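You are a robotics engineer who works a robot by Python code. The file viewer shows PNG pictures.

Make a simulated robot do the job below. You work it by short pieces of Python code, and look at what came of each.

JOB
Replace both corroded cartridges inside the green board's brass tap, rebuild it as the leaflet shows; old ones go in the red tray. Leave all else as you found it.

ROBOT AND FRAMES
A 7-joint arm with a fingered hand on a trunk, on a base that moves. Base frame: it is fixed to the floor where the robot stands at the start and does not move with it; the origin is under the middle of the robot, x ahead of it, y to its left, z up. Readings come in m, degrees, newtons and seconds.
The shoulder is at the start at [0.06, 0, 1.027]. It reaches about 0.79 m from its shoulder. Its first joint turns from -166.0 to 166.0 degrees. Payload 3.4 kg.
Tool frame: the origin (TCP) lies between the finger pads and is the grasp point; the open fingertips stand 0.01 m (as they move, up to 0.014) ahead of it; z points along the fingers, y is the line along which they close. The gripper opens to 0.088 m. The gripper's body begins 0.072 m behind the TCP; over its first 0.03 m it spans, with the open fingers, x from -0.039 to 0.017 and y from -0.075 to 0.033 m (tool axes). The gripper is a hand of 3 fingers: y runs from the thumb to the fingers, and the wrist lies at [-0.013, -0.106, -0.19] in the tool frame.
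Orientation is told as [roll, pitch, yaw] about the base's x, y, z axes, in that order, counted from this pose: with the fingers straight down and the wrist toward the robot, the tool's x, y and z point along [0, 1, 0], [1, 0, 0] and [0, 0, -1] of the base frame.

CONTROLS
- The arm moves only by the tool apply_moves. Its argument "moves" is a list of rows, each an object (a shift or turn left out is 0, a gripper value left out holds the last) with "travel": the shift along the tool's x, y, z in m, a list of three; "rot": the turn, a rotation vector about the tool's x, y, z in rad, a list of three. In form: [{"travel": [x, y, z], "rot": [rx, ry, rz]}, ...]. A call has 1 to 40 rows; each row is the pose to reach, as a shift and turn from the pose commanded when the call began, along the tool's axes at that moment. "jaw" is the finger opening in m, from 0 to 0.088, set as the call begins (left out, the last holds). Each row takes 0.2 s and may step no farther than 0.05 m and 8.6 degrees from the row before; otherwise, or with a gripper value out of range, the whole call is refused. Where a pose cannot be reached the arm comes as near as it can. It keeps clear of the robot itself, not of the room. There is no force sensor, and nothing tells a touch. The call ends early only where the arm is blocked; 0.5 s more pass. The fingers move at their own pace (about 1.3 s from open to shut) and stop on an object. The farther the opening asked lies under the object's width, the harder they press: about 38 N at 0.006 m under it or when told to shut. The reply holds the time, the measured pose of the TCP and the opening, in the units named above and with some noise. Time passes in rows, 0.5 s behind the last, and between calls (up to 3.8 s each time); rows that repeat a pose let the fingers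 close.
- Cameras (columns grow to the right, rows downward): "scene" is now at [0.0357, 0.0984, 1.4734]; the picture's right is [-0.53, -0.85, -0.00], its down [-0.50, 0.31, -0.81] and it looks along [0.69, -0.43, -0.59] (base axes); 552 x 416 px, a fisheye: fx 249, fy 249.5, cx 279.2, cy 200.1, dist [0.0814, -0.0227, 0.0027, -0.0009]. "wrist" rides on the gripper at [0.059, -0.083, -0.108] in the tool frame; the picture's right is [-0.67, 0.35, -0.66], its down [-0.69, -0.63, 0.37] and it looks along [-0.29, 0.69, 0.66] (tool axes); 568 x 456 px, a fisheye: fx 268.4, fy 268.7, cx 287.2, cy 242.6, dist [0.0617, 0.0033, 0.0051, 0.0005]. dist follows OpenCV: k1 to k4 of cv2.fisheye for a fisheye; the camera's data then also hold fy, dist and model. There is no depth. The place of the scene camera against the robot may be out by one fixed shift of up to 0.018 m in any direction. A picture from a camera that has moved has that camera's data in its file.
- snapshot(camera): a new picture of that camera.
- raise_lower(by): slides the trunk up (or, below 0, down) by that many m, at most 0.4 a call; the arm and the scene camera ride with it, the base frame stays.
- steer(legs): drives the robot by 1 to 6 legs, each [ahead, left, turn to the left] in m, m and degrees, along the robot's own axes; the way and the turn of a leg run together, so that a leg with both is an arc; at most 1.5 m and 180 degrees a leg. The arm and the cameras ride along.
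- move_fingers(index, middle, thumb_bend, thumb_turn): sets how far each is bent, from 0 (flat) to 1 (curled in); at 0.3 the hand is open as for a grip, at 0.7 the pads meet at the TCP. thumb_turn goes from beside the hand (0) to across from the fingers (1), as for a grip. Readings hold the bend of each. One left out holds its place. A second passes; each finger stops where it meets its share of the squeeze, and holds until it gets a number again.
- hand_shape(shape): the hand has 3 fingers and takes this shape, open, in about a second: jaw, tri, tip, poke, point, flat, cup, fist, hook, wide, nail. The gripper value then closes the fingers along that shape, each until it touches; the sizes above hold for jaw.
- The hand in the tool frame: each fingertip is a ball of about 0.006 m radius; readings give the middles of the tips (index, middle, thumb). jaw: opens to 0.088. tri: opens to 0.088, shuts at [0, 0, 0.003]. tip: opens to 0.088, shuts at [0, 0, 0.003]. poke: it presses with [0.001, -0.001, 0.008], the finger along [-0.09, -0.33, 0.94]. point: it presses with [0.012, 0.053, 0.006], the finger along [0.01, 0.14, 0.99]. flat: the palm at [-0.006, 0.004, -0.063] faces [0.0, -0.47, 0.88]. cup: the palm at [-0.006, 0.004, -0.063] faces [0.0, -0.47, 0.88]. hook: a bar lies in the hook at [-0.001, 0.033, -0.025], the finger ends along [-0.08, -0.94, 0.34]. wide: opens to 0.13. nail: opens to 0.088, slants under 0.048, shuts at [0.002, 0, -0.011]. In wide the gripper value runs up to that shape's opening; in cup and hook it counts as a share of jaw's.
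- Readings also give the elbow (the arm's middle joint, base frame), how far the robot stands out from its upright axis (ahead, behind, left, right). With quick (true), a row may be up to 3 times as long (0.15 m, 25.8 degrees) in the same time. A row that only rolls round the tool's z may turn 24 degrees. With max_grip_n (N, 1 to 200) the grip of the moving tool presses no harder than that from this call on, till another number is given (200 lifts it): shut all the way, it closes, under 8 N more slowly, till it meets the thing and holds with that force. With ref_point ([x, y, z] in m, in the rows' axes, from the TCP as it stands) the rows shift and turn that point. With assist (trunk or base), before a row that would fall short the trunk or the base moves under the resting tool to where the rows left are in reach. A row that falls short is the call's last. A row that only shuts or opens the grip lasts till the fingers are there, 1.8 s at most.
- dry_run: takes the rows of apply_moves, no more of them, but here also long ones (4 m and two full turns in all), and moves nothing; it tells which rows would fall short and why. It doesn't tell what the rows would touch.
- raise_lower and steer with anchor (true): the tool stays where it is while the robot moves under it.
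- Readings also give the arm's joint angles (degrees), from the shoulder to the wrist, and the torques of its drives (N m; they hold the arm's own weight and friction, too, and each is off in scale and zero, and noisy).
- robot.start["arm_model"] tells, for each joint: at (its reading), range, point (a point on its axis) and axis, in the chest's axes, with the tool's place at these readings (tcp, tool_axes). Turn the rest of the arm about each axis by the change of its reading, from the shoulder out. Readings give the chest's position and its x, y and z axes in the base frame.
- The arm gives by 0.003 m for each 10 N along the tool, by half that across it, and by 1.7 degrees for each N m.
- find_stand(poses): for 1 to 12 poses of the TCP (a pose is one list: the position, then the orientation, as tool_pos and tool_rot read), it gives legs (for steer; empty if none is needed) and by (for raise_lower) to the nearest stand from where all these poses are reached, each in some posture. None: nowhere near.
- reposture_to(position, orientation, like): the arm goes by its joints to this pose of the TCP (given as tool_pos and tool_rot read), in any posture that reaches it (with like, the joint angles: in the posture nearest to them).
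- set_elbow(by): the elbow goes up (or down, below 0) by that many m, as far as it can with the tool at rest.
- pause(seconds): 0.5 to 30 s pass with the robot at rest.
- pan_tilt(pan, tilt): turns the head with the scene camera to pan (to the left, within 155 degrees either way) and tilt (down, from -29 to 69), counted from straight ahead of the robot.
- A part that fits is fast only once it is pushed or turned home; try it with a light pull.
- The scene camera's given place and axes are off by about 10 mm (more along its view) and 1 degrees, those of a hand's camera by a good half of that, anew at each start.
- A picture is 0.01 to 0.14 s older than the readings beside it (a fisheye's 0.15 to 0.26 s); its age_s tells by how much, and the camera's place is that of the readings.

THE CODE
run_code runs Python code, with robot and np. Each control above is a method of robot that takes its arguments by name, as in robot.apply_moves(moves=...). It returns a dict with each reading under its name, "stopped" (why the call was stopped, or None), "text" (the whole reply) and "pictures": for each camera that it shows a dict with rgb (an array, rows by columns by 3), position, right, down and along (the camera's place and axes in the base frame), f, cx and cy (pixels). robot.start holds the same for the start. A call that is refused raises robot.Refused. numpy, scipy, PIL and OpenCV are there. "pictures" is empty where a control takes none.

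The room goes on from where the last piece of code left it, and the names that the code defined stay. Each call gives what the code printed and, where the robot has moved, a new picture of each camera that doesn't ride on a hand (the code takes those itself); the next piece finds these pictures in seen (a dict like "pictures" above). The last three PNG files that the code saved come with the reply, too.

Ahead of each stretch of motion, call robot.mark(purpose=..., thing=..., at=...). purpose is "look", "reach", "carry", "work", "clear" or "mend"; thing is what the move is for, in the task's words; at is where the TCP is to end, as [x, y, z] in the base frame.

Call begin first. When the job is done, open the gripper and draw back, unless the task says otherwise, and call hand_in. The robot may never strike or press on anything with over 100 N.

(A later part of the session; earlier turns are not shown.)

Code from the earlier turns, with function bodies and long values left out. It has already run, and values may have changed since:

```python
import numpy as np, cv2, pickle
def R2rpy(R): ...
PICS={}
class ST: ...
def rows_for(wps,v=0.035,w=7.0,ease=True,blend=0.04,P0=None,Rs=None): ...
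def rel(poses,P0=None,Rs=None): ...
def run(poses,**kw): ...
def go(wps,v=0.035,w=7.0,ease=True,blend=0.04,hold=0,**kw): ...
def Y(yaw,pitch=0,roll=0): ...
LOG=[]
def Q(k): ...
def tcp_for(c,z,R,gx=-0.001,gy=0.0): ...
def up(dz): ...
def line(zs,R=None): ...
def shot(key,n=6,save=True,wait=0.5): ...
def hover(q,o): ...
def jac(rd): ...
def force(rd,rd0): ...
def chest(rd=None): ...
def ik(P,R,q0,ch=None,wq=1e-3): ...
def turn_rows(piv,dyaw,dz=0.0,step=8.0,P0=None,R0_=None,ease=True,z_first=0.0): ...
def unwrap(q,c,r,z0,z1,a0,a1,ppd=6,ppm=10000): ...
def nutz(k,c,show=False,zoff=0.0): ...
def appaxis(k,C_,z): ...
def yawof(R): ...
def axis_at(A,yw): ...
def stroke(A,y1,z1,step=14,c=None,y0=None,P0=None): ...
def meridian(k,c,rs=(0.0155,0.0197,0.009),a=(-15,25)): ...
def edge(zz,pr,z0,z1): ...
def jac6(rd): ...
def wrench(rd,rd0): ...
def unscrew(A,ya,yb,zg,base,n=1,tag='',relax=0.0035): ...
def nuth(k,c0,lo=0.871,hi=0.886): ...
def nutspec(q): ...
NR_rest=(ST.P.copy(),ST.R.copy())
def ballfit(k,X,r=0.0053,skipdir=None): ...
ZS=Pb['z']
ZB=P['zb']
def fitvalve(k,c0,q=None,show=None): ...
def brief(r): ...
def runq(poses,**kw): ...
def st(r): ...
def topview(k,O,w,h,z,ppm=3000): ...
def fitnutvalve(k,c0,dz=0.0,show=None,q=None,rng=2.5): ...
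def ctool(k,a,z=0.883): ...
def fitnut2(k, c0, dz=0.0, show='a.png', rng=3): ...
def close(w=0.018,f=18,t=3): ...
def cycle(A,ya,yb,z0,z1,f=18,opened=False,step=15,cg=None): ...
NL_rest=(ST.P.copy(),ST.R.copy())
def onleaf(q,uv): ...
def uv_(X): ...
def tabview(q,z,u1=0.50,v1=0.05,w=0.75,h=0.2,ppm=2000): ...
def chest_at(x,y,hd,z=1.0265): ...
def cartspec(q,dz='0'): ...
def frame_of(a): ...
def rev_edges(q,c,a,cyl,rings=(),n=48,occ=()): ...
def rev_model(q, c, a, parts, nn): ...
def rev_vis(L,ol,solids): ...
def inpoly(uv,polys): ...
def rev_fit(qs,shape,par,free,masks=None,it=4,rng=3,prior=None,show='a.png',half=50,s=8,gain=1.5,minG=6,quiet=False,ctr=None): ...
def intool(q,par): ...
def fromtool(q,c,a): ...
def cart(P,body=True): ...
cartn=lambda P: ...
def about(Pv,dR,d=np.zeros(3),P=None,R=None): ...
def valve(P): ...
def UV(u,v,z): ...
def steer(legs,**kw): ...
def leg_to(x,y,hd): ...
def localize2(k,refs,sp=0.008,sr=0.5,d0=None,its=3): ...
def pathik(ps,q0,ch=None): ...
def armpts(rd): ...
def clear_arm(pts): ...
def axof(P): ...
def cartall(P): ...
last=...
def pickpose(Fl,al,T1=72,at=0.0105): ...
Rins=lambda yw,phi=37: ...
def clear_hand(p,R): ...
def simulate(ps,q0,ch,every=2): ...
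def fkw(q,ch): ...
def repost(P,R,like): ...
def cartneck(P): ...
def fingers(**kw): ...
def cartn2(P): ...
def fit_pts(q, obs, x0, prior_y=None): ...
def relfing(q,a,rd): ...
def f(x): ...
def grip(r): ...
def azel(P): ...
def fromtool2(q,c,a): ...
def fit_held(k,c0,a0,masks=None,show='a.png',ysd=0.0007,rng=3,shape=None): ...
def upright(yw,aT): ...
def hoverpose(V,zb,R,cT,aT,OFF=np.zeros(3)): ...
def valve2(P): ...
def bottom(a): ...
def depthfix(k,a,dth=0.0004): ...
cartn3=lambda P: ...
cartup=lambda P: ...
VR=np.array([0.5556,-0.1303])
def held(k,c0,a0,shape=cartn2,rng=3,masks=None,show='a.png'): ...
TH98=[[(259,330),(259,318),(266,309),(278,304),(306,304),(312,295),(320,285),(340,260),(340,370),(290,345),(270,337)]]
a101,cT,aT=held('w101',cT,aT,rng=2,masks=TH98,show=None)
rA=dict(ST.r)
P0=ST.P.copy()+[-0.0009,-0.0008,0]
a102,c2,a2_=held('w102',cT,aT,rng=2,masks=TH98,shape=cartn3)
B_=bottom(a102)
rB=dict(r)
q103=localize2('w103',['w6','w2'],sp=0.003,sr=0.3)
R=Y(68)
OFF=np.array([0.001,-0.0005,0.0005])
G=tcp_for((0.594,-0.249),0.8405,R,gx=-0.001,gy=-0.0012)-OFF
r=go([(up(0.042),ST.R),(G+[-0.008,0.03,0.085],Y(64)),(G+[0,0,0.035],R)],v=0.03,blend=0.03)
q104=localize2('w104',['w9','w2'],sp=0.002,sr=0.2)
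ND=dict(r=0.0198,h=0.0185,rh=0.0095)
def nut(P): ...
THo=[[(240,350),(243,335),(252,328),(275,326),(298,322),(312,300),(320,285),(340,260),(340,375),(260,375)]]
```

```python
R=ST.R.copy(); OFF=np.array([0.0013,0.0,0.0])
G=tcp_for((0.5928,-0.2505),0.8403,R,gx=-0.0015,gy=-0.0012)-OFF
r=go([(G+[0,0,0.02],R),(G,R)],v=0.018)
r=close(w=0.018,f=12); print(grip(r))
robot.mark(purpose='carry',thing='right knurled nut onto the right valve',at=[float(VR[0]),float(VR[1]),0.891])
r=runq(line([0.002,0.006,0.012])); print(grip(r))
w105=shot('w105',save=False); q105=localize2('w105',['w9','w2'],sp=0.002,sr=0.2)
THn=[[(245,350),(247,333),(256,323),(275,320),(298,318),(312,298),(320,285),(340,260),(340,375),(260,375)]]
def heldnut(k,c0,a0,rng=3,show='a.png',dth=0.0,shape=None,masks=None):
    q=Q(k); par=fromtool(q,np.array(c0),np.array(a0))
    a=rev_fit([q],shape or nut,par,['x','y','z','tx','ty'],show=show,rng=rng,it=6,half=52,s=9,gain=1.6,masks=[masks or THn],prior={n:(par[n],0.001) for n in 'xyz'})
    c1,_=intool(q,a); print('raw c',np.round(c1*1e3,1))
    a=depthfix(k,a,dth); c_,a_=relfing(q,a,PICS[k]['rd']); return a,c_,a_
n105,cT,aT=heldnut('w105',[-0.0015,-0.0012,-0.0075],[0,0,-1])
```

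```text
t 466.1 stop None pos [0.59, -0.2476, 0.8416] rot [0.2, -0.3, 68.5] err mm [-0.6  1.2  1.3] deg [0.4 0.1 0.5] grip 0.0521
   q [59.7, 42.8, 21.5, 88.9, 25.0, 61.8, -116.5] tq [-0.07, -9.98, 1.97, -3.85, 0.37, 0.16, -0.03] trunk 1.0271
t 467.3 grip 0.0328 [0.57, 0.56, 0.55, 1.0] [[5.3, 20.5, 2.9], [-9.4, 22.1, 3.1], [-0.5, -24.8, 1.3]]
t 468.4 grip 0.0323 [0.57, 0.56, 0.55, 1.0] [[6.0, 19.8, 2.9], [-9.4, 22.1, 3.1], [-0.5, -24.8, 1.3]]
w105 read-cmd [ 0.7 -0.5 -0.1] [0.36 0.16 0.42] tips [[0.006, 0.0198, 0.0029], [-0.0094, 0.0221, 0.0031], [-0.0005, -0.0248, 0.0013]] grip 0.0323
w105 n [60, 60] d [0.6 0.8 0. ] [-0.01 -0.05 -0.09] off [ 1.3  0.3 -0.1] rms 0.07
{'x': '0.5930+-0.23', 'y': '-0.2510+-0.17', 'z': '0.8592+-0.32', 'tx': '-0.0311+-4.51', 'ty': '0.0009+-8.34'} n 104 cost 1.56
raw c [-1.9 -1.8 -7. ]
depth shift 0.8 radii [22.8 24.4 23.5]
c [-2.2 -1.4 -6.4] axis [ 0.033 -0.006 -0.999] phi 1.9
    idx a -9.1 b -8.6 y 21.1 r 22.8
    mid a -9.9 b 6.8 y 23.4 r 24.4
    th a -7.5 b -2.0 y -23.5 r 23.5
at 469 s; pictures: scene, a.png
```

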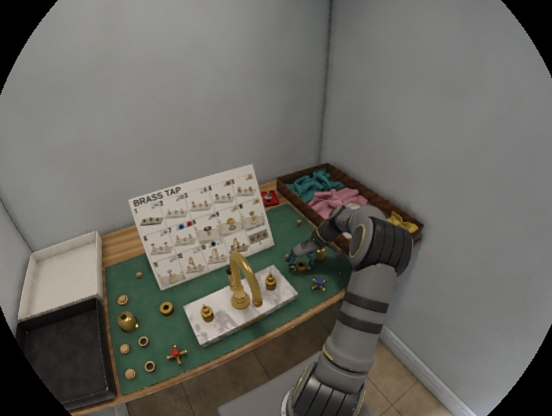

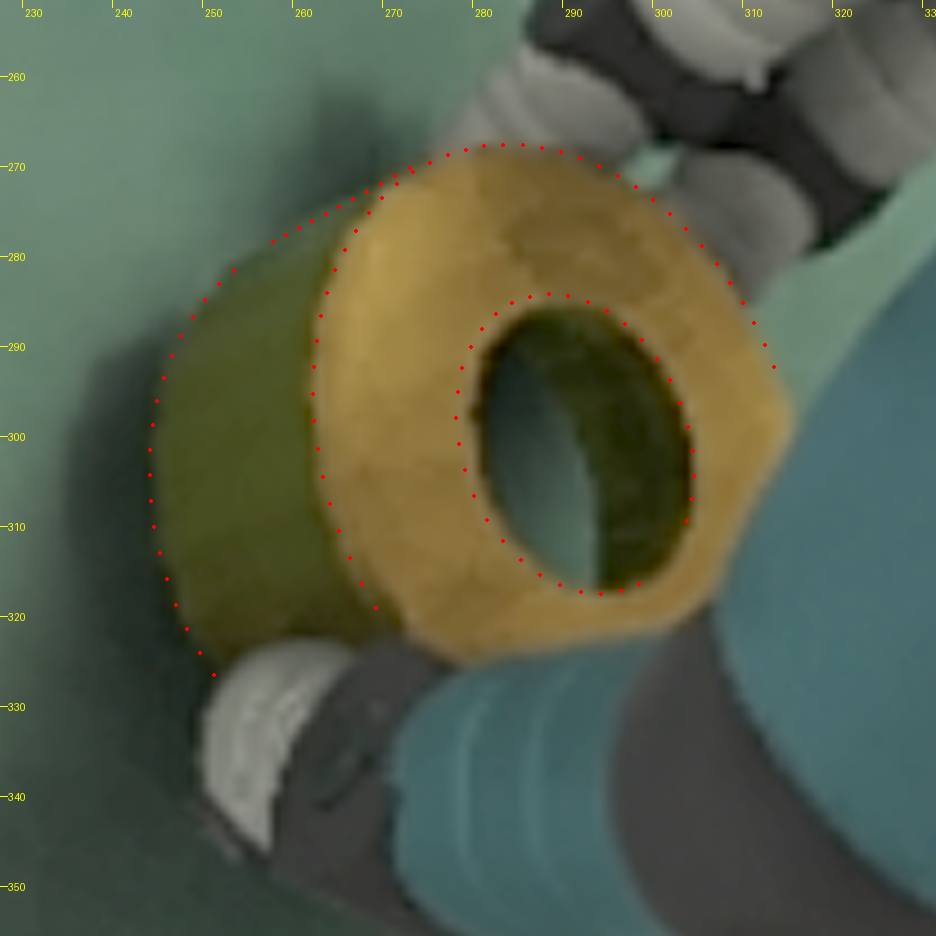

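```python
VR=np.array([0.5556,-0.1305])
aN=np.array([0.012,0,-1.]); aN/=np.linalg.norm(aN); cN=cT.copy()
def nutpose(V,zb,yw,cN,OFF=np.zeros(3)):
    R=Y(yw); return np.array([V[0],V[1],zb+0.0185])-R@cN-OFF,R
Hh_,Ri=nutpose(VR,0.926,157,cN,np.array([0.001,0,0])); H2,_=nutpose(VR,0.899,157,cN,np.array([0.001,0,0]))
w_a=[(ST.P+[-0.003,0.01,0.06],Y(90)),(Hh_+[0.008,-0.03,0.008],Y(145)),(Hh_,Ri),(H2,Ri)]
ps=rows_for(w_a,v=0.025,w=8,blend=0.02); print(len(ps)); o=simulate(ps,ST.r['joint angles'],chest(ST.r),3)
rr=robot.dry_run(moves=rel(ps)); print(rr['text'][:300])
for P_,R_,rd in LOG:
    if 60<rd['time_s']<150 and abs(rd['tool_pos'][1]+0.13)<0.01: print(rd['time_s'],rd['tool_rot'][2],np.round(rd['joint angles']).astype(int).tolist(),rd['tool_pos'],rd['joint torques'][4:])
```

```text
14
0 [ 0.59  -0.247  0.861] [  60   41   22   88   24   65 -117] e 0.0 arm-spout 0.223 hand spout/table [0.175 0.061] wrist [ 0.57 -0.35  1.05]
3 [ 0.586 -0.234  0.914] [  56   41   24   78   16   84 -124] e 0.0 arm-spout 0.217 hand spout/table [0.162 0.115] wrist [ 0.6  -0.34  1.1 ]
6 [ 0.574 -0.201  0.929] [  52   41   28   76    8   94 -135] e 0.0 arm-spout 0.209 hand spout/table [0.126 0.129] wrist [ 0.63 -0.29  1.12]
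9 [ 0.563 -0.168  0.943] [  46   39   32   77    0  101 -147] e 0.0 arm-spout 0.192 hand spout/table [0.09  0.144] wrist [ 0.65 -0.23  1.13]
12 [ 0.552 -0.132  0.921] [  42   39   35   83   -7   99 -154] e 0.0 arm-spout 0.141 hand spout/table [0.052 0.121] wrist [ 0.65 -0.16  1.11]
13 [ 0.552 -0.132  0.911] [  42   40   35   83   -7   97 -154] e 0.0 arm-spout 0.14 hand spout/table [0.052 0.112] wrist [ 0.65 -0.16  1.1 ]
every row is in reach
fingertips at the last pose, as now bent (base frame): [[0.531, -0.13, 0.908], [0.535, -0.115, 0.908], [0.575, -0.142, 0.909]]
61.2 45.2 [42, 12, 13, 124, 52, 40, -107] [0.5576, -0.1295, 0.8839] [0.38, 0.09, -0.03]
63.2 45.1 [42, 12, 13, 124, 52, 40, -107] [0.558, -0.1295, 0.8839] [0.2, 0.33, 0.0]
64.2 45.2 [42, 12, 13, 124, 52, 41, -107] [0.5581, -0.1294, 0.8844] [0.79, 0.25, 0.02]
66.3 76.7 [42, 23, 13, 109, 37, 60, -120] [0.5575, -0.1297, 0.8851] [0.1, -0.06, -0.12]
69.0 157.2 [30, 42, 20, 81, -2, 95, -159] [0.5558, -0.129, 0.8849] [-1.14, -0.12, 0.0]
70.3 157.3 [30, 42, 20, 81, -2, 95, -159] [0.5557, -0.13, 0.8856] [-0.67, 0.82, 0.12]
72.0 157.1 [31, 42, 20, 81, -2, 95, -159] [0.5557, -0.1304, 0.8853] [0.15, 0.41, 0.03]
74.3 38.0 [43, 10, 14, 127, 55, 36, -103] [0.5581, -0.1295, 0.8847] [0.34, 0.06, -0.04]
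76.6 38.3 [43, 10, 14, 127, 55, 36, -103] [0.5583, -0.1299, 0.8842] [0.17, 0.2, 0.03]
79.1 157.7 [32, 41, 22, 82, -2, 94, -159] [0.5551, -0.1309, 0.8845] [0.17, 0.55, 0.02]
80.6 157.8 [32, 41, 22, 82, -2, 94, -159] [0.5548, -0.1293, 0.8871] [0.13, 1.68, 0.08]
83.3 37.7 [44, 10, 16, 127, 54, 36, -102] [0.5574, -0.1297, 0.8867] [0.32, 0.08, 0.04]
84.8 37.9 [44, 10, 16, 127, 54, 36, -102] [0.5579, -0.1295, 0.8863] [0.19, 0.31, -0.02]
87.1 158.5 [31, 41, 21, 82, -2, 95, -160] [0.5532, -0.13, 0.8887] [-0.18, 0.5, -0.03]
89.4 37.7 [42, 10, 14, 127, 55, 36, -102] [0.5573, -0.1286, 0.8861] [0.35, 0.08, 0.0]
90.9 38.1 [43, 10, 14, 127, 55, 36, -103] [0.5572, -0.1286, 0.8857] [0.37, 0.18, 0.02]
93.2 158.0 [31, 41, 22, 82, -2, 95, -159] [0.5554, -0.1312, 0.8874] [0.39, 1.04, -0.04]
96.3 37.9 [44, 10, 16, 127, 55, 35, -103] [0.5578, -0.1288, 0.8865] [0.19, 0.22, 0.03]
98.1 37.9 [44, 10, 16, 127, 55, 35, -103] [0.5576, -0.1287, 0.8862] [0.24, 0.23, 0.0]
100.5 158.1 [32, 41, 23, 82, -3, 95, -159] [0.5529, -0.13, 0.8876] [0.72, 0.74, -0.02]
102.9 37.8 [45, 10, 16, 127, 54, 36, -102] [0.5579, -0.1283, 0.8869] [0.28, 0.15, -0.04]
104.4 37.9 [45, 10, 16, 127, 54, 36, -102] [0.5582, -0.1288, 0.8867] [0.28, 0.27, 0.02]
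106.7 158.0 [33, 41, 24, 82, -3, 95, -159] [0.5541, -0.1289, 0.8888] [0.33, 1.0, -0.04]
109.1 37.8 [44, 10, 15, 127, 54, 36, -102] [0.5586, -0.1293, 0.8881] [0.35, 0.14, -0.02]
110.8 38.1 [44, 10, 15, 127, 54, 36, -102] [0.5582, -0.1292, 0.8877] [0.45, 0.26, 0.01]
113.2 158.2 [32, 41, 23, 82, -3, 95, -159] [0.5547, -0.1305, 0.8889] [0.67, 0.86, 0.01]
116.0 34.0 [44, 9, 16, 128, 56, 33, -100] [0.5577, -0.129, 0.8873] [0.31, 0.06, 0.04]
117.7 34.1 [44, 9, 16, 128, 56, 33, -100] [0.558, -0.1288, 0.8874] [0.25, 0.18, -0.01]
120.2 164.0 [32, 41, 24, 82, -6, 96, -162] [0.5538, -0.1315, 0.8897] [0.45, 0.94, -0.06]
122.8 33.7 [45, 8, 18, 129, 56, 33, -100] [0.5564, -0.129, 0.8884] [0.19, 0.16, -0.03]
124.3 34.1 [45, 8, 18, 129, 56, 33, -100] [0.5564, -0.1291, 0.8879] [0.5, -0.12, -0.04]
126.8 163.7 [32, 41, 25, 82, -6, 96, -162] [0.5534, -0.1317, 0.8912] [1.08, 0.93, -0.12]
129.3 33.8 [44, 8, 16, 128, 56, 33, -100] [0.557, -0.1275, 0.8883] [0.18, 0.16, 0.05]
130.7 34.0 [44, 8, 16, 128, 56, 33, -100] [0.5572, -0.1272, 0.8883] [0.3, -0.1, -0.03]
133.2 163.7 [32, 41, 24, 82, -6, 96, -163] [0.5541, -0.1303, 0.8897] [0.55, 0.81, -0.09]
136.2 33.7 [44, 8, 17, 128, 56, 33, -99] [0.5572, -0.128, 0.8893] [0.34, 0.05, 0.04]
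137.7 33.9 [44, 8, 17, 128, 56, 33, -100] [0.5575, -0.128, 0.8891] [0.28, 0.16, -0.01]
140.3 164.0 [32, 41, 24, 82, -6, 96, -162] [0.554, -0.1315, 0.8913] [0.83, 0.64, -0.1]
142.9 33.9 [45, 8, 18, 128, 56, 33, -99] [0.5574, -0.1286, 0.8901] [0.31, 0.04, 0.04]
144.4 33.9 [45, 8, 18, 128, 55, 33, -99] [0.5577, -0.1281, 0.8897] [0.13, 0.11, 0.06]
146.9 163.9 [33, 41, 25, 82, -6, 96, -162] [0.5536, -0.1288, 0.894] [0.39, 0.1, -0.11]
at 469 s; pictures: scene
```

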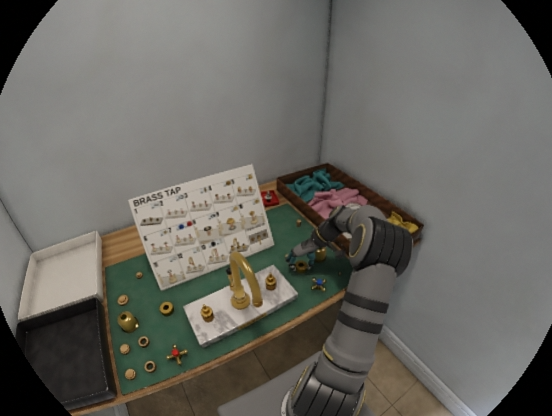

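```python
Hh_,Ri=nutpose(VR,0.927,162,cN,np.array([0.001,0,0])); H2,_=nutpose(VR,0.899,162,cN,np.array([0.001,0,0]))
w_a=[(ST.P+[-0.003,0.01,0.062],Y(90)),(Hh_+[0.008,-0.03,0.008],Y(148)),(Hh_+[0,0,0.004],Ri)]
ps=rows_for(w_a,v=0.025,w=8,blend=0.02)+rows_for([(H2,Ri)],v=0.012,P0=Hh_+[0,0,0.004],Rs=Ri)
r=run(ps); print(grip(r))
w106=shot('w106'); q106=Q('w106')
```

```text
t 473.3 stop None pos [0.5526, -0.1319, 0.9104] rot [-0.2, 0.1, 162.1] err mm [ 0.   0.3 -0.7] deg [ 0.2 -0.2  0.1] grip 0.0317
   q [40.7, 40.8, 35.1, 82.1, -9.6, 98.8, -157.6] tq [0.25, -10.33, 2.5, -3.97, 0.16, 0.41, 0.03] trunk 1.0271
t 473.3 grip 0.0317 [0.57, 0.56, 0.55, 1.0] [[4.3, 20.4, 2.7], [-8.7, 20.3, 2.9], [-0.5, -24.8, 1.3]]
w106 read-cmd [ 0.6  0.3 -0.2] [ 0.16 -0.16  0.11] tips [[0.0043, 0.0204, 0.0027], [-0.0087, 0.0203, 0.0029], [-0.0005, -0.0248, 0.0013]] grip 0.0317
at 474 s; pictures: scene, w.png
```

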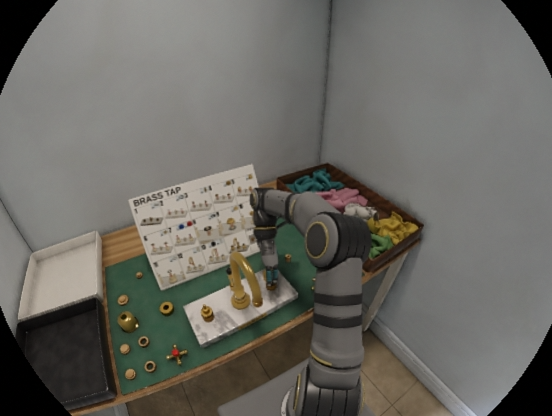

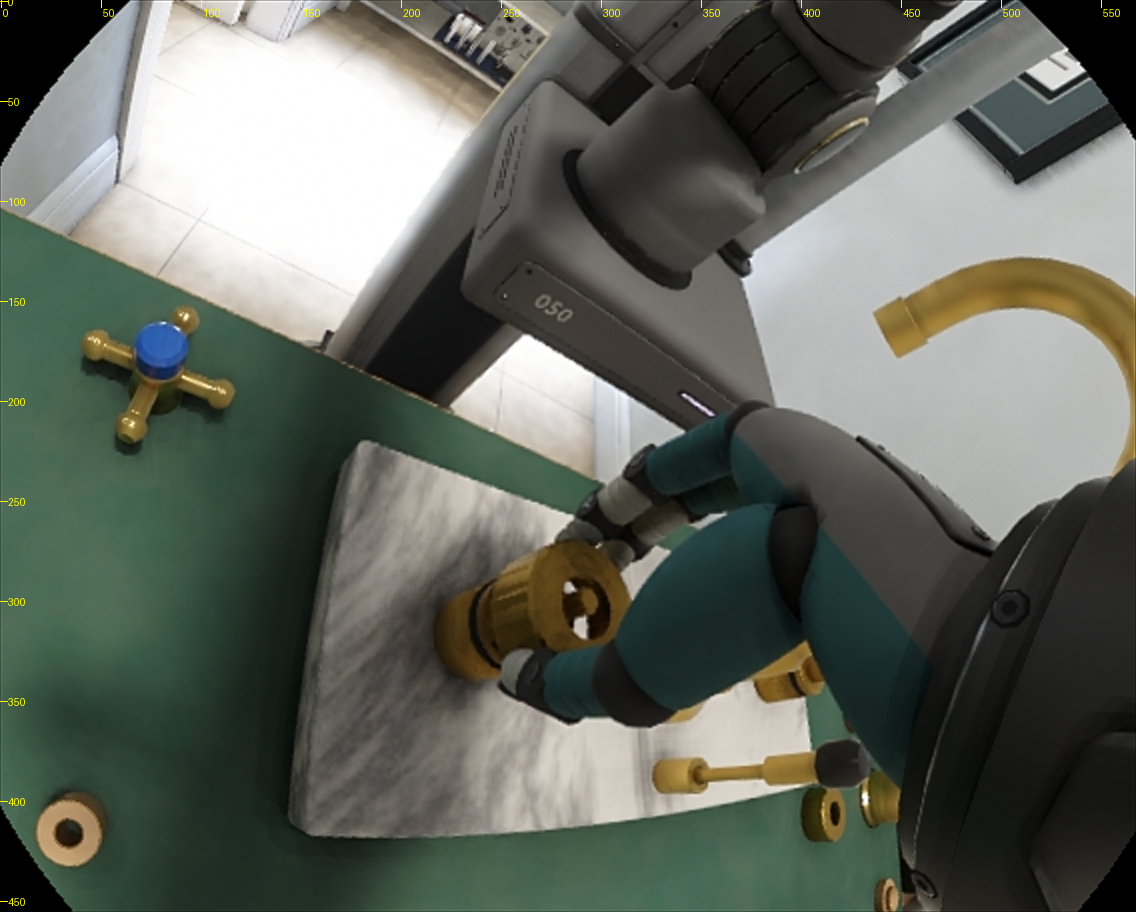

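```python
def valve3(P):
    return [('c',0.0159,0,-90,90),('s',0.0159,0,0.024),('c',0.0153,0.0255,-80,80),('c',0.0152,0.0285,-70,70),('c',0.0034,0.0621,100,260),('s',0.0038,0.055,0.062)],[(0.0159,0,0.024)]
MKN=[[(245,295),(258,280),(275,270),(283,290),(281,300),(283,312),(290,320),(300,322),(300,360),(250,350),(247,322)]]
v106=rev_fit([q106],valve3,dict(x=VR[0],y=VR[1],z=ZS),['x','y','z'],masks=[MKN],half=48,s=10,rng=2.5,gain=2,show='b.png',prior={'z':(ZS,0.0005)})
n106,cT,aT=heldnut('w106',cN,aN)
B_=np.array([n106['x'],n106['y'],n106['z']]); print('nut top',B_,'rel',np.round((B_-[v106['x'],v106['y'],v106['z']])*1e3,1),np.round(axof(n106),3))
X=q106['tP']+q106['tR']@cN; print('by earlier in-hand pose',np.round((X-[v106['x'],v106['y'],v106['z']])*1e3,1))
```

```text
{'x': '0.5561+-0.17', 'y': '-0.1316+-0.22', 'z': '0.8584+-0.39'} n 104 cost 1.71
{'x': '0.5560+-0.25', 'y': '-0.1300+-0.27', 'z': '0.9177+-0.39', 'tx': '-0.0179+-8.16', 'ty': '-0.0017+-5.09'} n 99 cost 1.7
raw c [-2.7 -2.2 -6.7]
depth shift 0.8 radii [23.4 22.9 23.1]
c [-3.  -1.7 -6.2] axis [ 0.004  0.015 -1.   ] phi 0.9
    idx a -8.5 b -7.4 y 22.3 r 23.4
    mid a -8.8 b 5.6 y 22.2 r 22.9
    th a -7.8 b -2.6 y -23.0 r 23.1
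nut top [ 0.55573126 -0.12959164  0.91712212] rel [-0.3  2.  58.7] [-0.018 -0.002  1.   ]
by earlier in-hand pose [-0.9  1.4 58.9]
at 474 s; pictures: b.png, a.png
```

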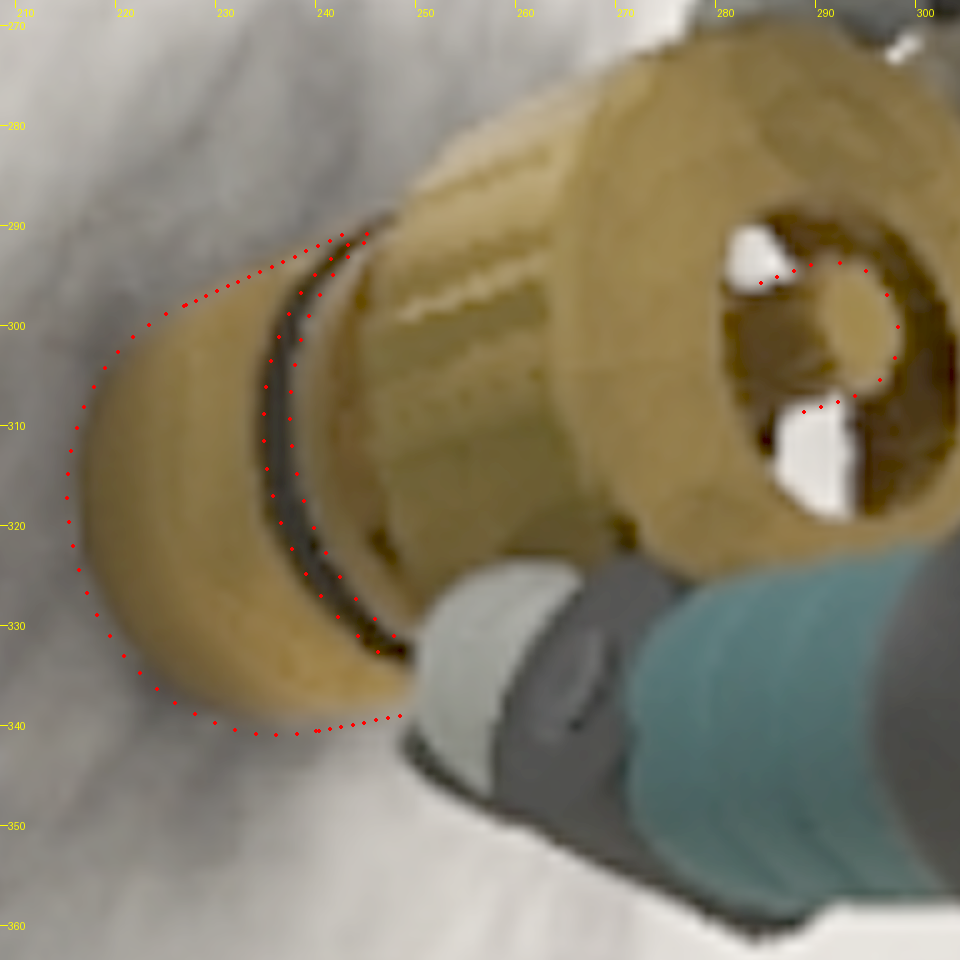

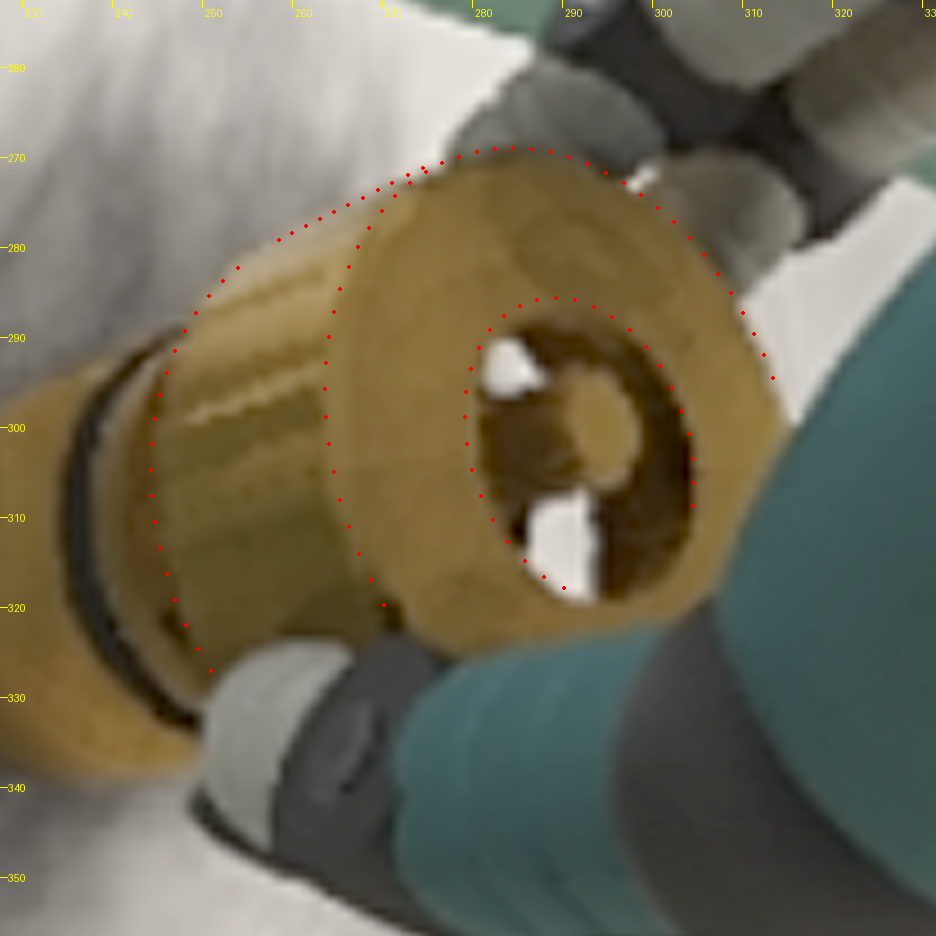

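```python
rA=dict(ST.r); P0=ST.P.copy()+[-0.0006,-0.0009,0]
r=runq([(P0+[0,0,-z],ST.R) for z in (0.0015,0.004,0.0065,0.0085,0.0105,0.012)]); F_=force(r,rA); print(st(r),F_,grip(r))
if F_[2]<4:
    r=runq(line([-0.002,-0.004,-0.0055])); F_=force(r,rA); print(st(r),F_,grip(r))
w107=shot('w107',save=False); q107=Q('w107')
n107,c_,a_=heldnut('w107',cT,aT); print(n107)
```

```text
t 475.7 err [ 1.  -0.5 -0.8] yaw 162.6 grip 0.0317 q [41, 42, 35, 83, -10, 97, -158] [ 0.  -0.1  0.1] t 475.7 grip 0.0317 [0.57, 0.56, 0.55, 1.0] [[4.3, 20.4, 2.7], [-8.7, 20.3, 2.9], [-0.5, -24.8, 1.3]]
t 476.7 err [-0.3 -0.5  0.5] yaw 162.6 grip 0.0316 q [40, 42, 35, 83, -11, 97, -158] [-1.7  0.1  1. ] t 476.7 grip 0.0316 [0.57, 0.56, 0.55, 1.0] [[4.3, 20.4, 2.7], [-8.5, 20.6, 3.3], [-0.5, -24.8, 1.3]]
w107 read-cmd [ 0.2 -0.6  0.9] [ 0.16 -0.02  0.62] tips [[0.0043, 0.0204, 0.0027], [-0.0085, 0.0206, 0.0033], [-0.0005, -0.0248, 0.0013]] grip 0.0316
{'x': '0.5552+-0.32', 'y': '-0.1311+-0.37', 'z': '0.9015+-0.54', 'tx': '0.0002+-8.53', 'ty': '0.0608+-4.87'} n 94 cost 1.32
raw c [-3.4 -2.  -7. ]
depth shift 0.7 radii [23.4 23.  23.2]
c [-3.7 -1.6 -6.5] axis [-0.061  0.018 -0.998] phi 3.6
    idx a -9.2 b -7.5 y 22.2 r 23.4
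    mid a -9.0 b 5.3 y 22.4 r 23.0
    th a -8.4 b -2.8 y -23.0 r 23.2
{'x': np.float64(0.5548914893600864), 'y': np.float64(-0.1306476638006822), 'z': np.float64(0.9009975542185246), 'tx': 0.0002149839076112837, 'ty': 0.0607721391287866, 'cost': 1.31728823902424}
at 477 s; pictures: scene, a.png
```

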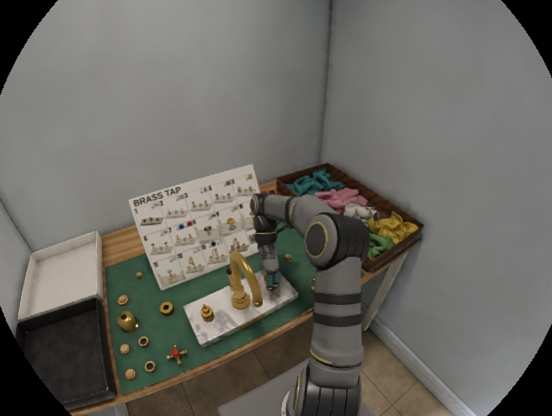

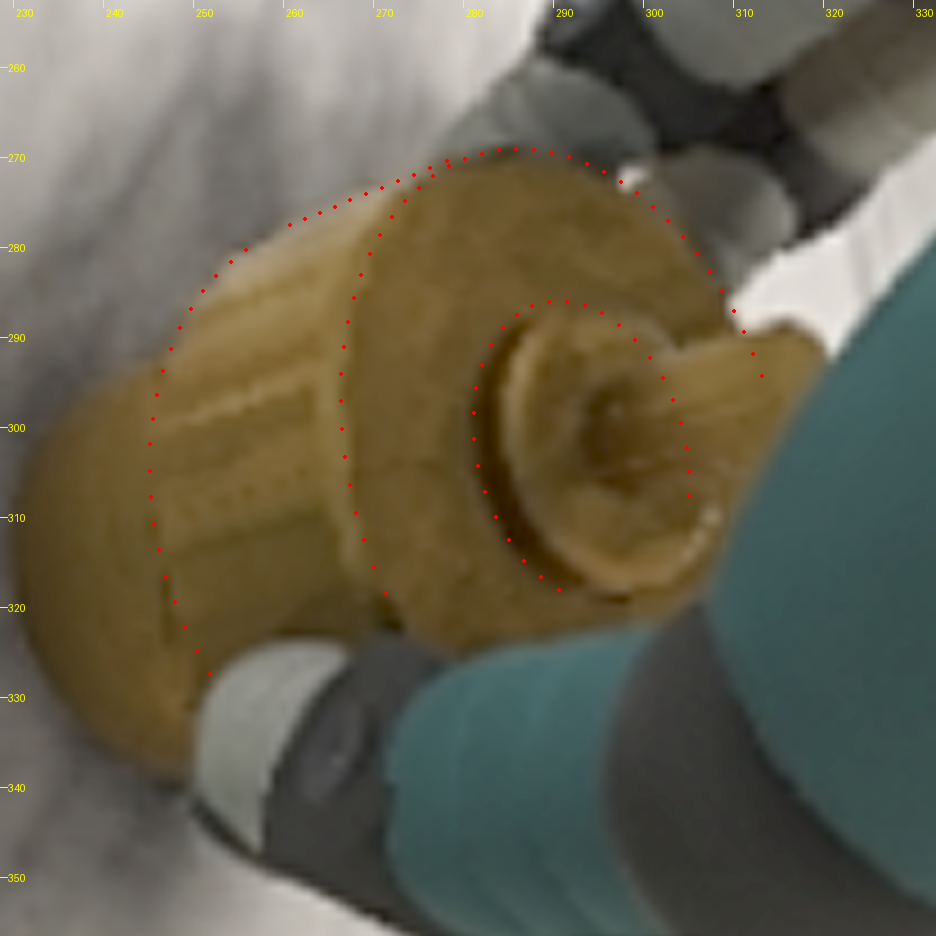

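```python
rB=dict(ST.r)
for i in range(3):
    r=runq(line([-0.001,-0.0018])); F_=force(r,rB); print(ST.P[2].round(4),st(r),F_,grip(r))
    if F_[2]>3.0: break
w108=shot('w108',save=False); q108=Q('w108')
def nutcart(P):
    # nut top at P.z, valve fixed below
    return [('c',0.0195,-0.0003),('c',0.0196,-0.0185,-90,90),('s',0.0198,-0.0185,0),('c',0.0092,0,-80,80)],[(0.0198,-0.0185,0)]
n108,c_,a_=heldnut('w108',cT,aT,shape=nutcart); print(n108)
```

```text
0.8918 t 477.7 err [-0.8 -0.1 -1.5] yaw 162.6 grip 0.0306 q [40, 42, 35, 83, -11, 96, -158] [ 0.8 -0.5  0.7] t 477.7 grip 0.0306 [0.57, 0.56, 0.55, 1.0] [[5.0, 20.2, 3.8], [-8.5, 20.7, 2.4], [-0.2, -25.1, 2.8]]
0.89 t 478.2 err [-1.  -0.1 -0.1] yaw 162.6 grip 0.0306 q [40, 42, 35, 83, -11, 96, -158] [ 1.5 -0.7  4. ] t 478.2 grip 0.0306 [0.57, 0.56, 0.55, 1.0] [[5.0, 20.2, 3.8], [-8.5, 20.7, 2.4], [-0.2, -25.1, 2.8]]
w108 read-cmd [ 0.1 -0.4  0.7] [ 0.19 -0.04  0.61] tips [[0.005, 0.0202, 0.0038], [-0.0085, 0.0207, 0.0024], [-0.0002, -0.0251, 0.0028]] grip 0.031
{'x': '0.5548+-0.36', 'y': '-0.1307+-0.37', 'z': '0.8972+-0.57', 'tx': '0.0102+-8.07', 'ty': '0.0376+-4.80'} n 76 cost 1.02
raw c [-3.6 -1.7 -6.5]
depth shift -0.3 radii [23.5 23.2 23.4]
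c [-3.4 -1.9 -6.7] axis [-0.042  0.002 -0.999] phi 2.4
    idx a -10.8 b -8.0 y 22.1 r 23.5
    mid a -8.9 b 5.4 y 22.6 r 23.2
    th a -9.7 b -2.8 y -23.2 r 23.4
{'x': np.float64(0.5548736156136485), 'y': np.float64(-0.130860457818486), 'z': np.float64(0.8974459591062826), 'tx': 0.010155643985999732, 'ty': 0.03759597583668716, 'cost': 1.0197375346708109}
at 479 s; pictures: scene, a.png
```

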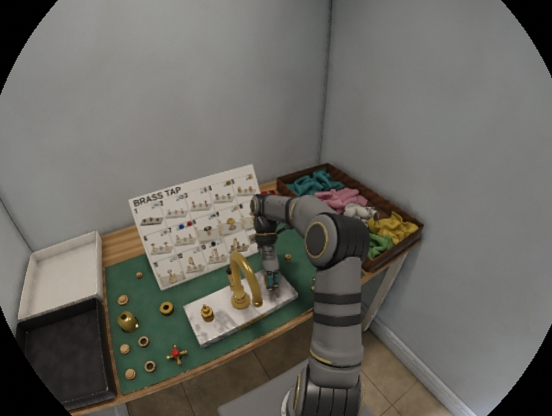

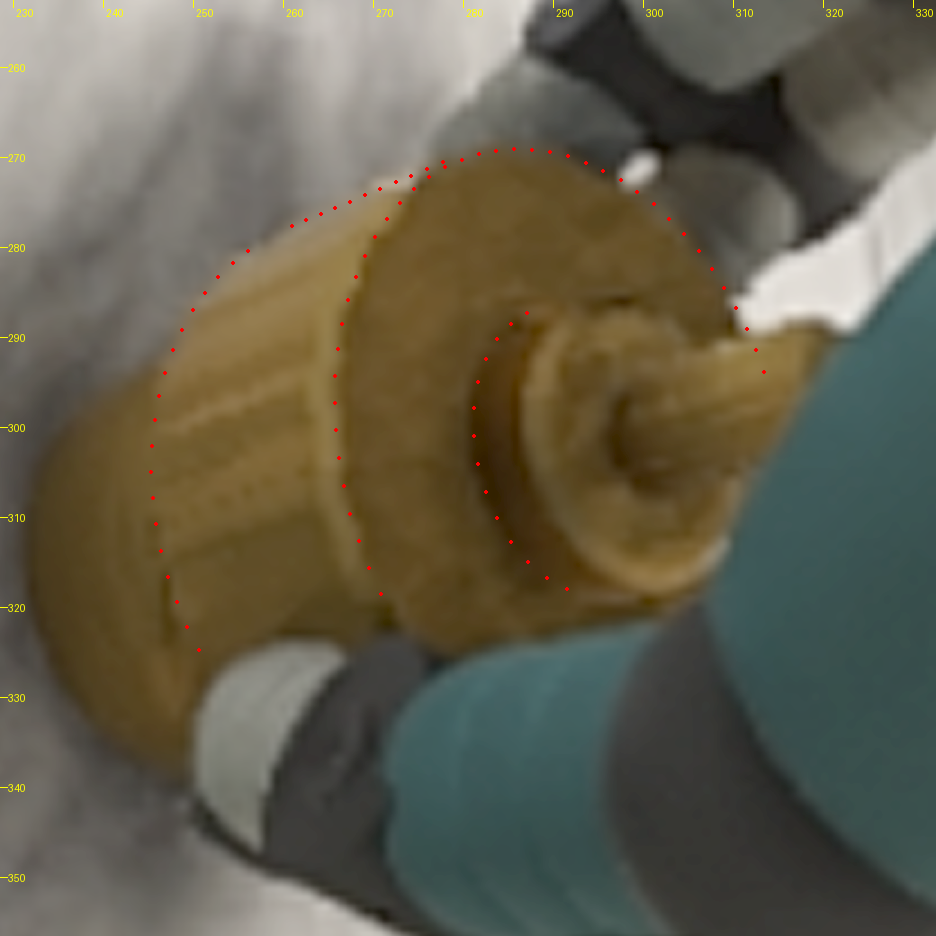

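```python
c_=np.array([-0.003,-0.0018,0]); A162=(ST.P+ST.R@c_)[:2]; AR={34:np.array([0.5545,-0.1301]),162:A162}; print(AR)
robot.mark(purpose='work',thing='screw down the right knurled nut',at=[float(VR[0]),float(VR[1]),0.885])
z0=ST.P[2]
r=runq(stroke(AR,34,z0-0.0006,step=11),max_grip_n=16); print(st(r),grip(r),r['joint torques'])
w109=shot('w109',save=True); q109=localize2('w109',['w6','w2'],sp=0.002,sr=0.2)
n109=rev_fit([q109],nutcart,dict(x=VR[0],y=VR[1],z=0.8975),['x','y','z'],masks=[THn],show='a.png',half=52,s=9,prior={'x':(VR[0],0.0002),'y':(VR[1],0.0002)}); print(intool(q109,n109)[0],appaxis('w109',VR,0.89))
```

```text
{34: array([ 0.5545, -0.1301]), 162: array([ 0.55462211, -0.13081295])}
t 481.8 err [-0.6  0.1  0.7] yaw 34.3 grip 0.0302 q [60, 7, 32, 130, 54, 33, -99] t 481.8 grip 0.0302 [0.58, 0.56, 0.55, 1.0] [[5.4, 20.1, 2.8], [-9.1, 22.1, 2.2], [-0.4, -23.7, 3.2]] [0.67, -4.33, -0.17, -2.34, -0.26, -0.13, 0.02]
w109 read-cmd [-1.  -0.6  0.8] [-0.01  0.05  0.22] tips [[0.0051, 0.0193, 0.0041], [-0.0091, 0.0221, 0.0022], [-0.0004, -0.0237, 0.0032]] grip 0.0306
w109 n [40, 53] d [0.6 0.5 0.9] [ 0.07 -0.02  0.02] off [-0.4 -0.2  1.6] rms 0.09
{'x': '0.5546+-0.35', 'y': '-0.1304+-0.08', 'z': '0.8989+-0.42'} n 83 cost 1.85
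w109 c tool [-4.  -0.7  1. ] axis in command space [ 0.556  -0.1303  0.8884]
[-0.00335332 -0.001466   -0.00782826] [ 0.55595918 -0.13031548]
at 482 s; pictures: scene, w.png, a.png
```

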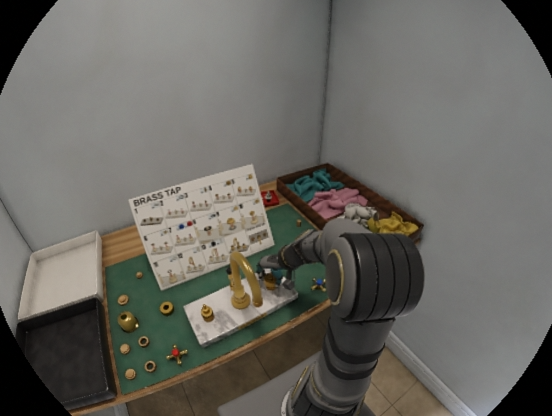

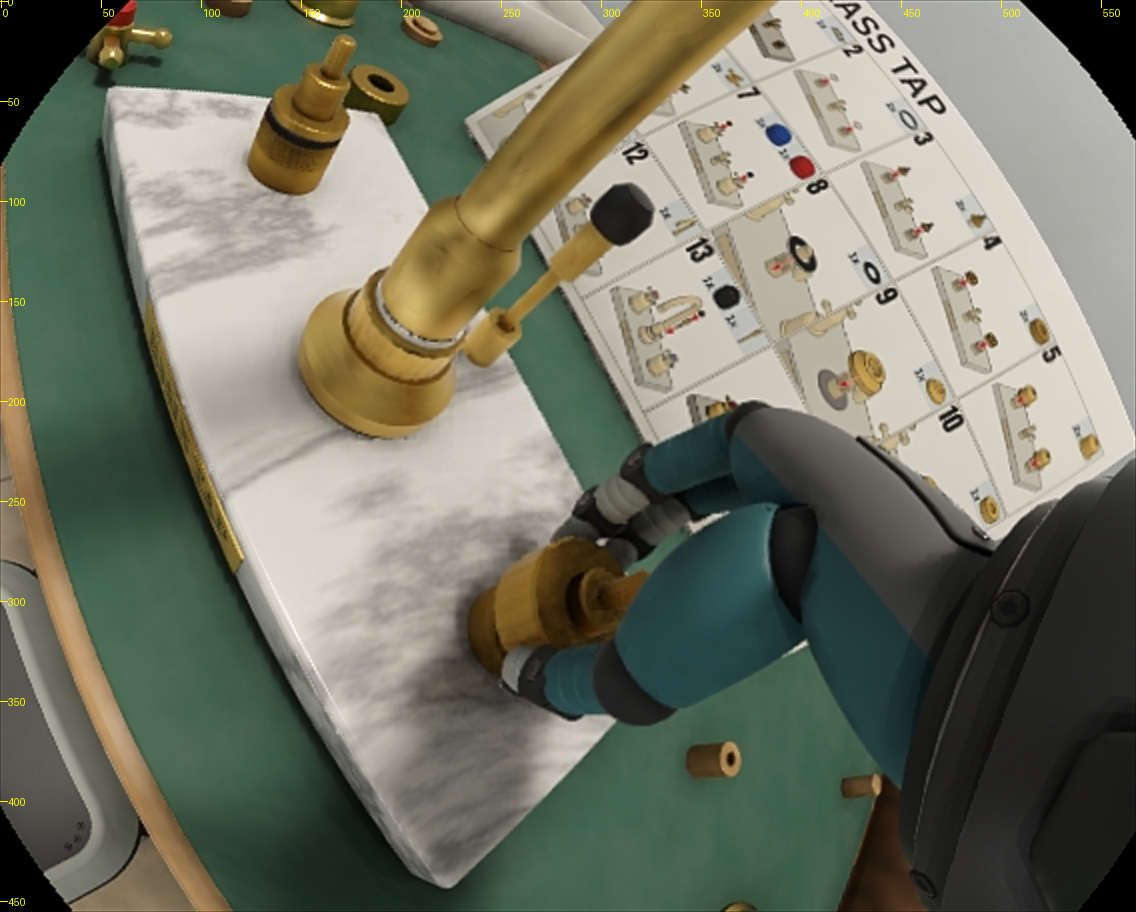

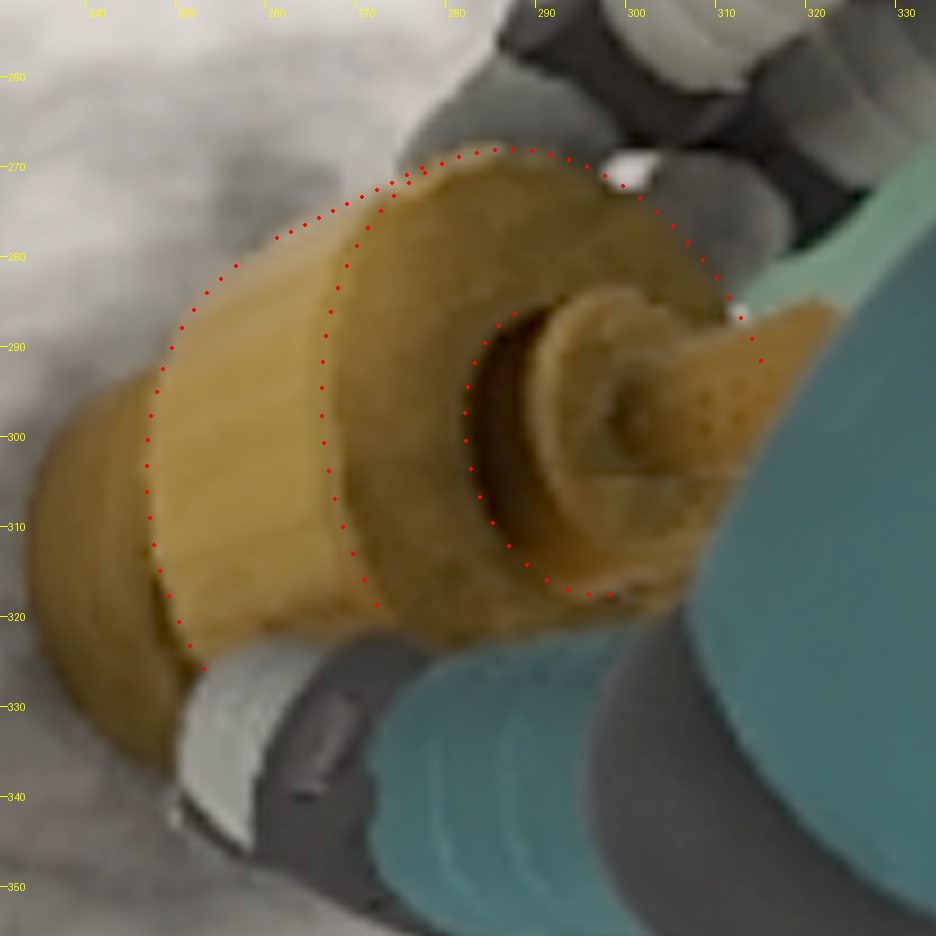

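```python
AR[34]=np.array([0.5555,-0.1302]); CGt=np.array([-0.0018,-0.0012]); angR=128
def tighten(A,ya,yb,n,f=18,step=15):
    global last
    out=[]
    for i in range(n):
        z0=ST.P[2]; r0,r1,r2=cycle(A,ya,yb,z0,z0-0.0015*abs(ya-yb)/360,f=f,step=step,cg=CGt)
        if r2 is None: return False
        t1=np.round(np.array(r1['fingertips'])*1e3,1); t2=np.round(np.array(r2['fingertips'])*1e3,1)
        print('t',r2['time_s'],'err',np.round((np.array(r1['tool_pos'])-LOG[-2][0])*1e3,1),np.round((np.array(r2['tool_pos'])-ST.P)*1e3,1),'yaw',r2['tool_rot'][2],'grip',r1['grip_width'],r2['grip_width'],'tips',t1[:,:2].tolist(),t2[:,:2].tolist(),'tq',r2['joint torques'][4:])
        if abs(t2[2][0])>5 or r2['grip_width']<0.026: print('CHECK'); return False
    return True
ok=tighten(AR,162,34,4); angR+=4*128
w110=shot('w110',save=False); q110=localize2('w110',['w6','w2'],sp=0.002,sr=0.2)
n110=rev_fit([q110],nutcart,dict(x=VR[0],y=VR[1],z=0.8958),['x','y','z'],masks=[THn],show='a.png',half=52,s=9,prior={'x':(VR[0],0.0002),'y':(VR[1],0.0002)}); print(intool(q110,n110)[0],appaxis('w110',VR,0.89))
```

```text
t 489.1 err [ 0.1 -0.2 -0.7] [-1.3  0.4 -0.8] yaw 34.1 grip 0.0325 0.0313 tips [[5.7, 20.8], [-9.9, 21.9], [0.8, -24.3]] [[5.7, 20.8], [-9.1, 21.5], [0.0, -24.7]] tq [0.51, -0.64, -0.03]
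t 496.1 err [-0.5  0.3 -0.9] [-2.4 -0.4  0.5] yaw 33.8 grip 0.0316 0.0308 tips [[5.0, 21.0], [-9.0, 21.8], [-0.7, -24.2]] [[6.6, 20.6], [-9.0, 21.8], [-0.3, -24.4]] tq [0.32, -0.88, -0.07]
t 502.9 err [ 0.2  0.2 -0.3] [-1.9  0.6 -0.6] yaw 34.3 grip 0.0307 0.0302 tips [[5.0, 21.2], [-10.5, 21.7], [0.0, -25.2]] [[5.0, 21.2], [-10.4, 20.9], [-0.6, -25.5]] tq [0.59, -0.17, 0.05]
t 509.9 err [ 0.3 -0.2 -0.5] [-1.9  0.8 -0.2] yaw 34.2 grip 0.0306 0.0292 tips [[5.1, 20.6], [-9.4, 21.9], [-0.5, -23.7]] [[5.5, 20.3], [-9.6, 20.8], [-0.2, -25.5]] tq [0.41, -0.49, -0.05]
w110 read-cmd [-1.   0.4 -0.2] [0.35 0.01 0.12] tips [[0.0055, 0.0203, 0.0029], [-0.0096, 0.0208, 0.0041], [-0.0002, -0.0255, 0.0022]] grip 0.0292
w110 n [41, 57] d [ 0.9 -0.2  0.4] [-0.02 -0.01 -0.01] off [-0.1  0.2  0.2] rms 0.07
{'x': '0.5552+-0.35', 'y': '-0.1304+-0.07', 'z': '0.8960+-0.40'} n 86 cost 1.74
w110 c tool [-2.3 -1.3 -2.5] axis in command space [ 0.5557 -0.1306  0.8898]
[-0.00190957 -0.00153529 -0.00858399] [ 0.55566018 -0.13064989]
at 510 s; pictures: scene, a.png
```

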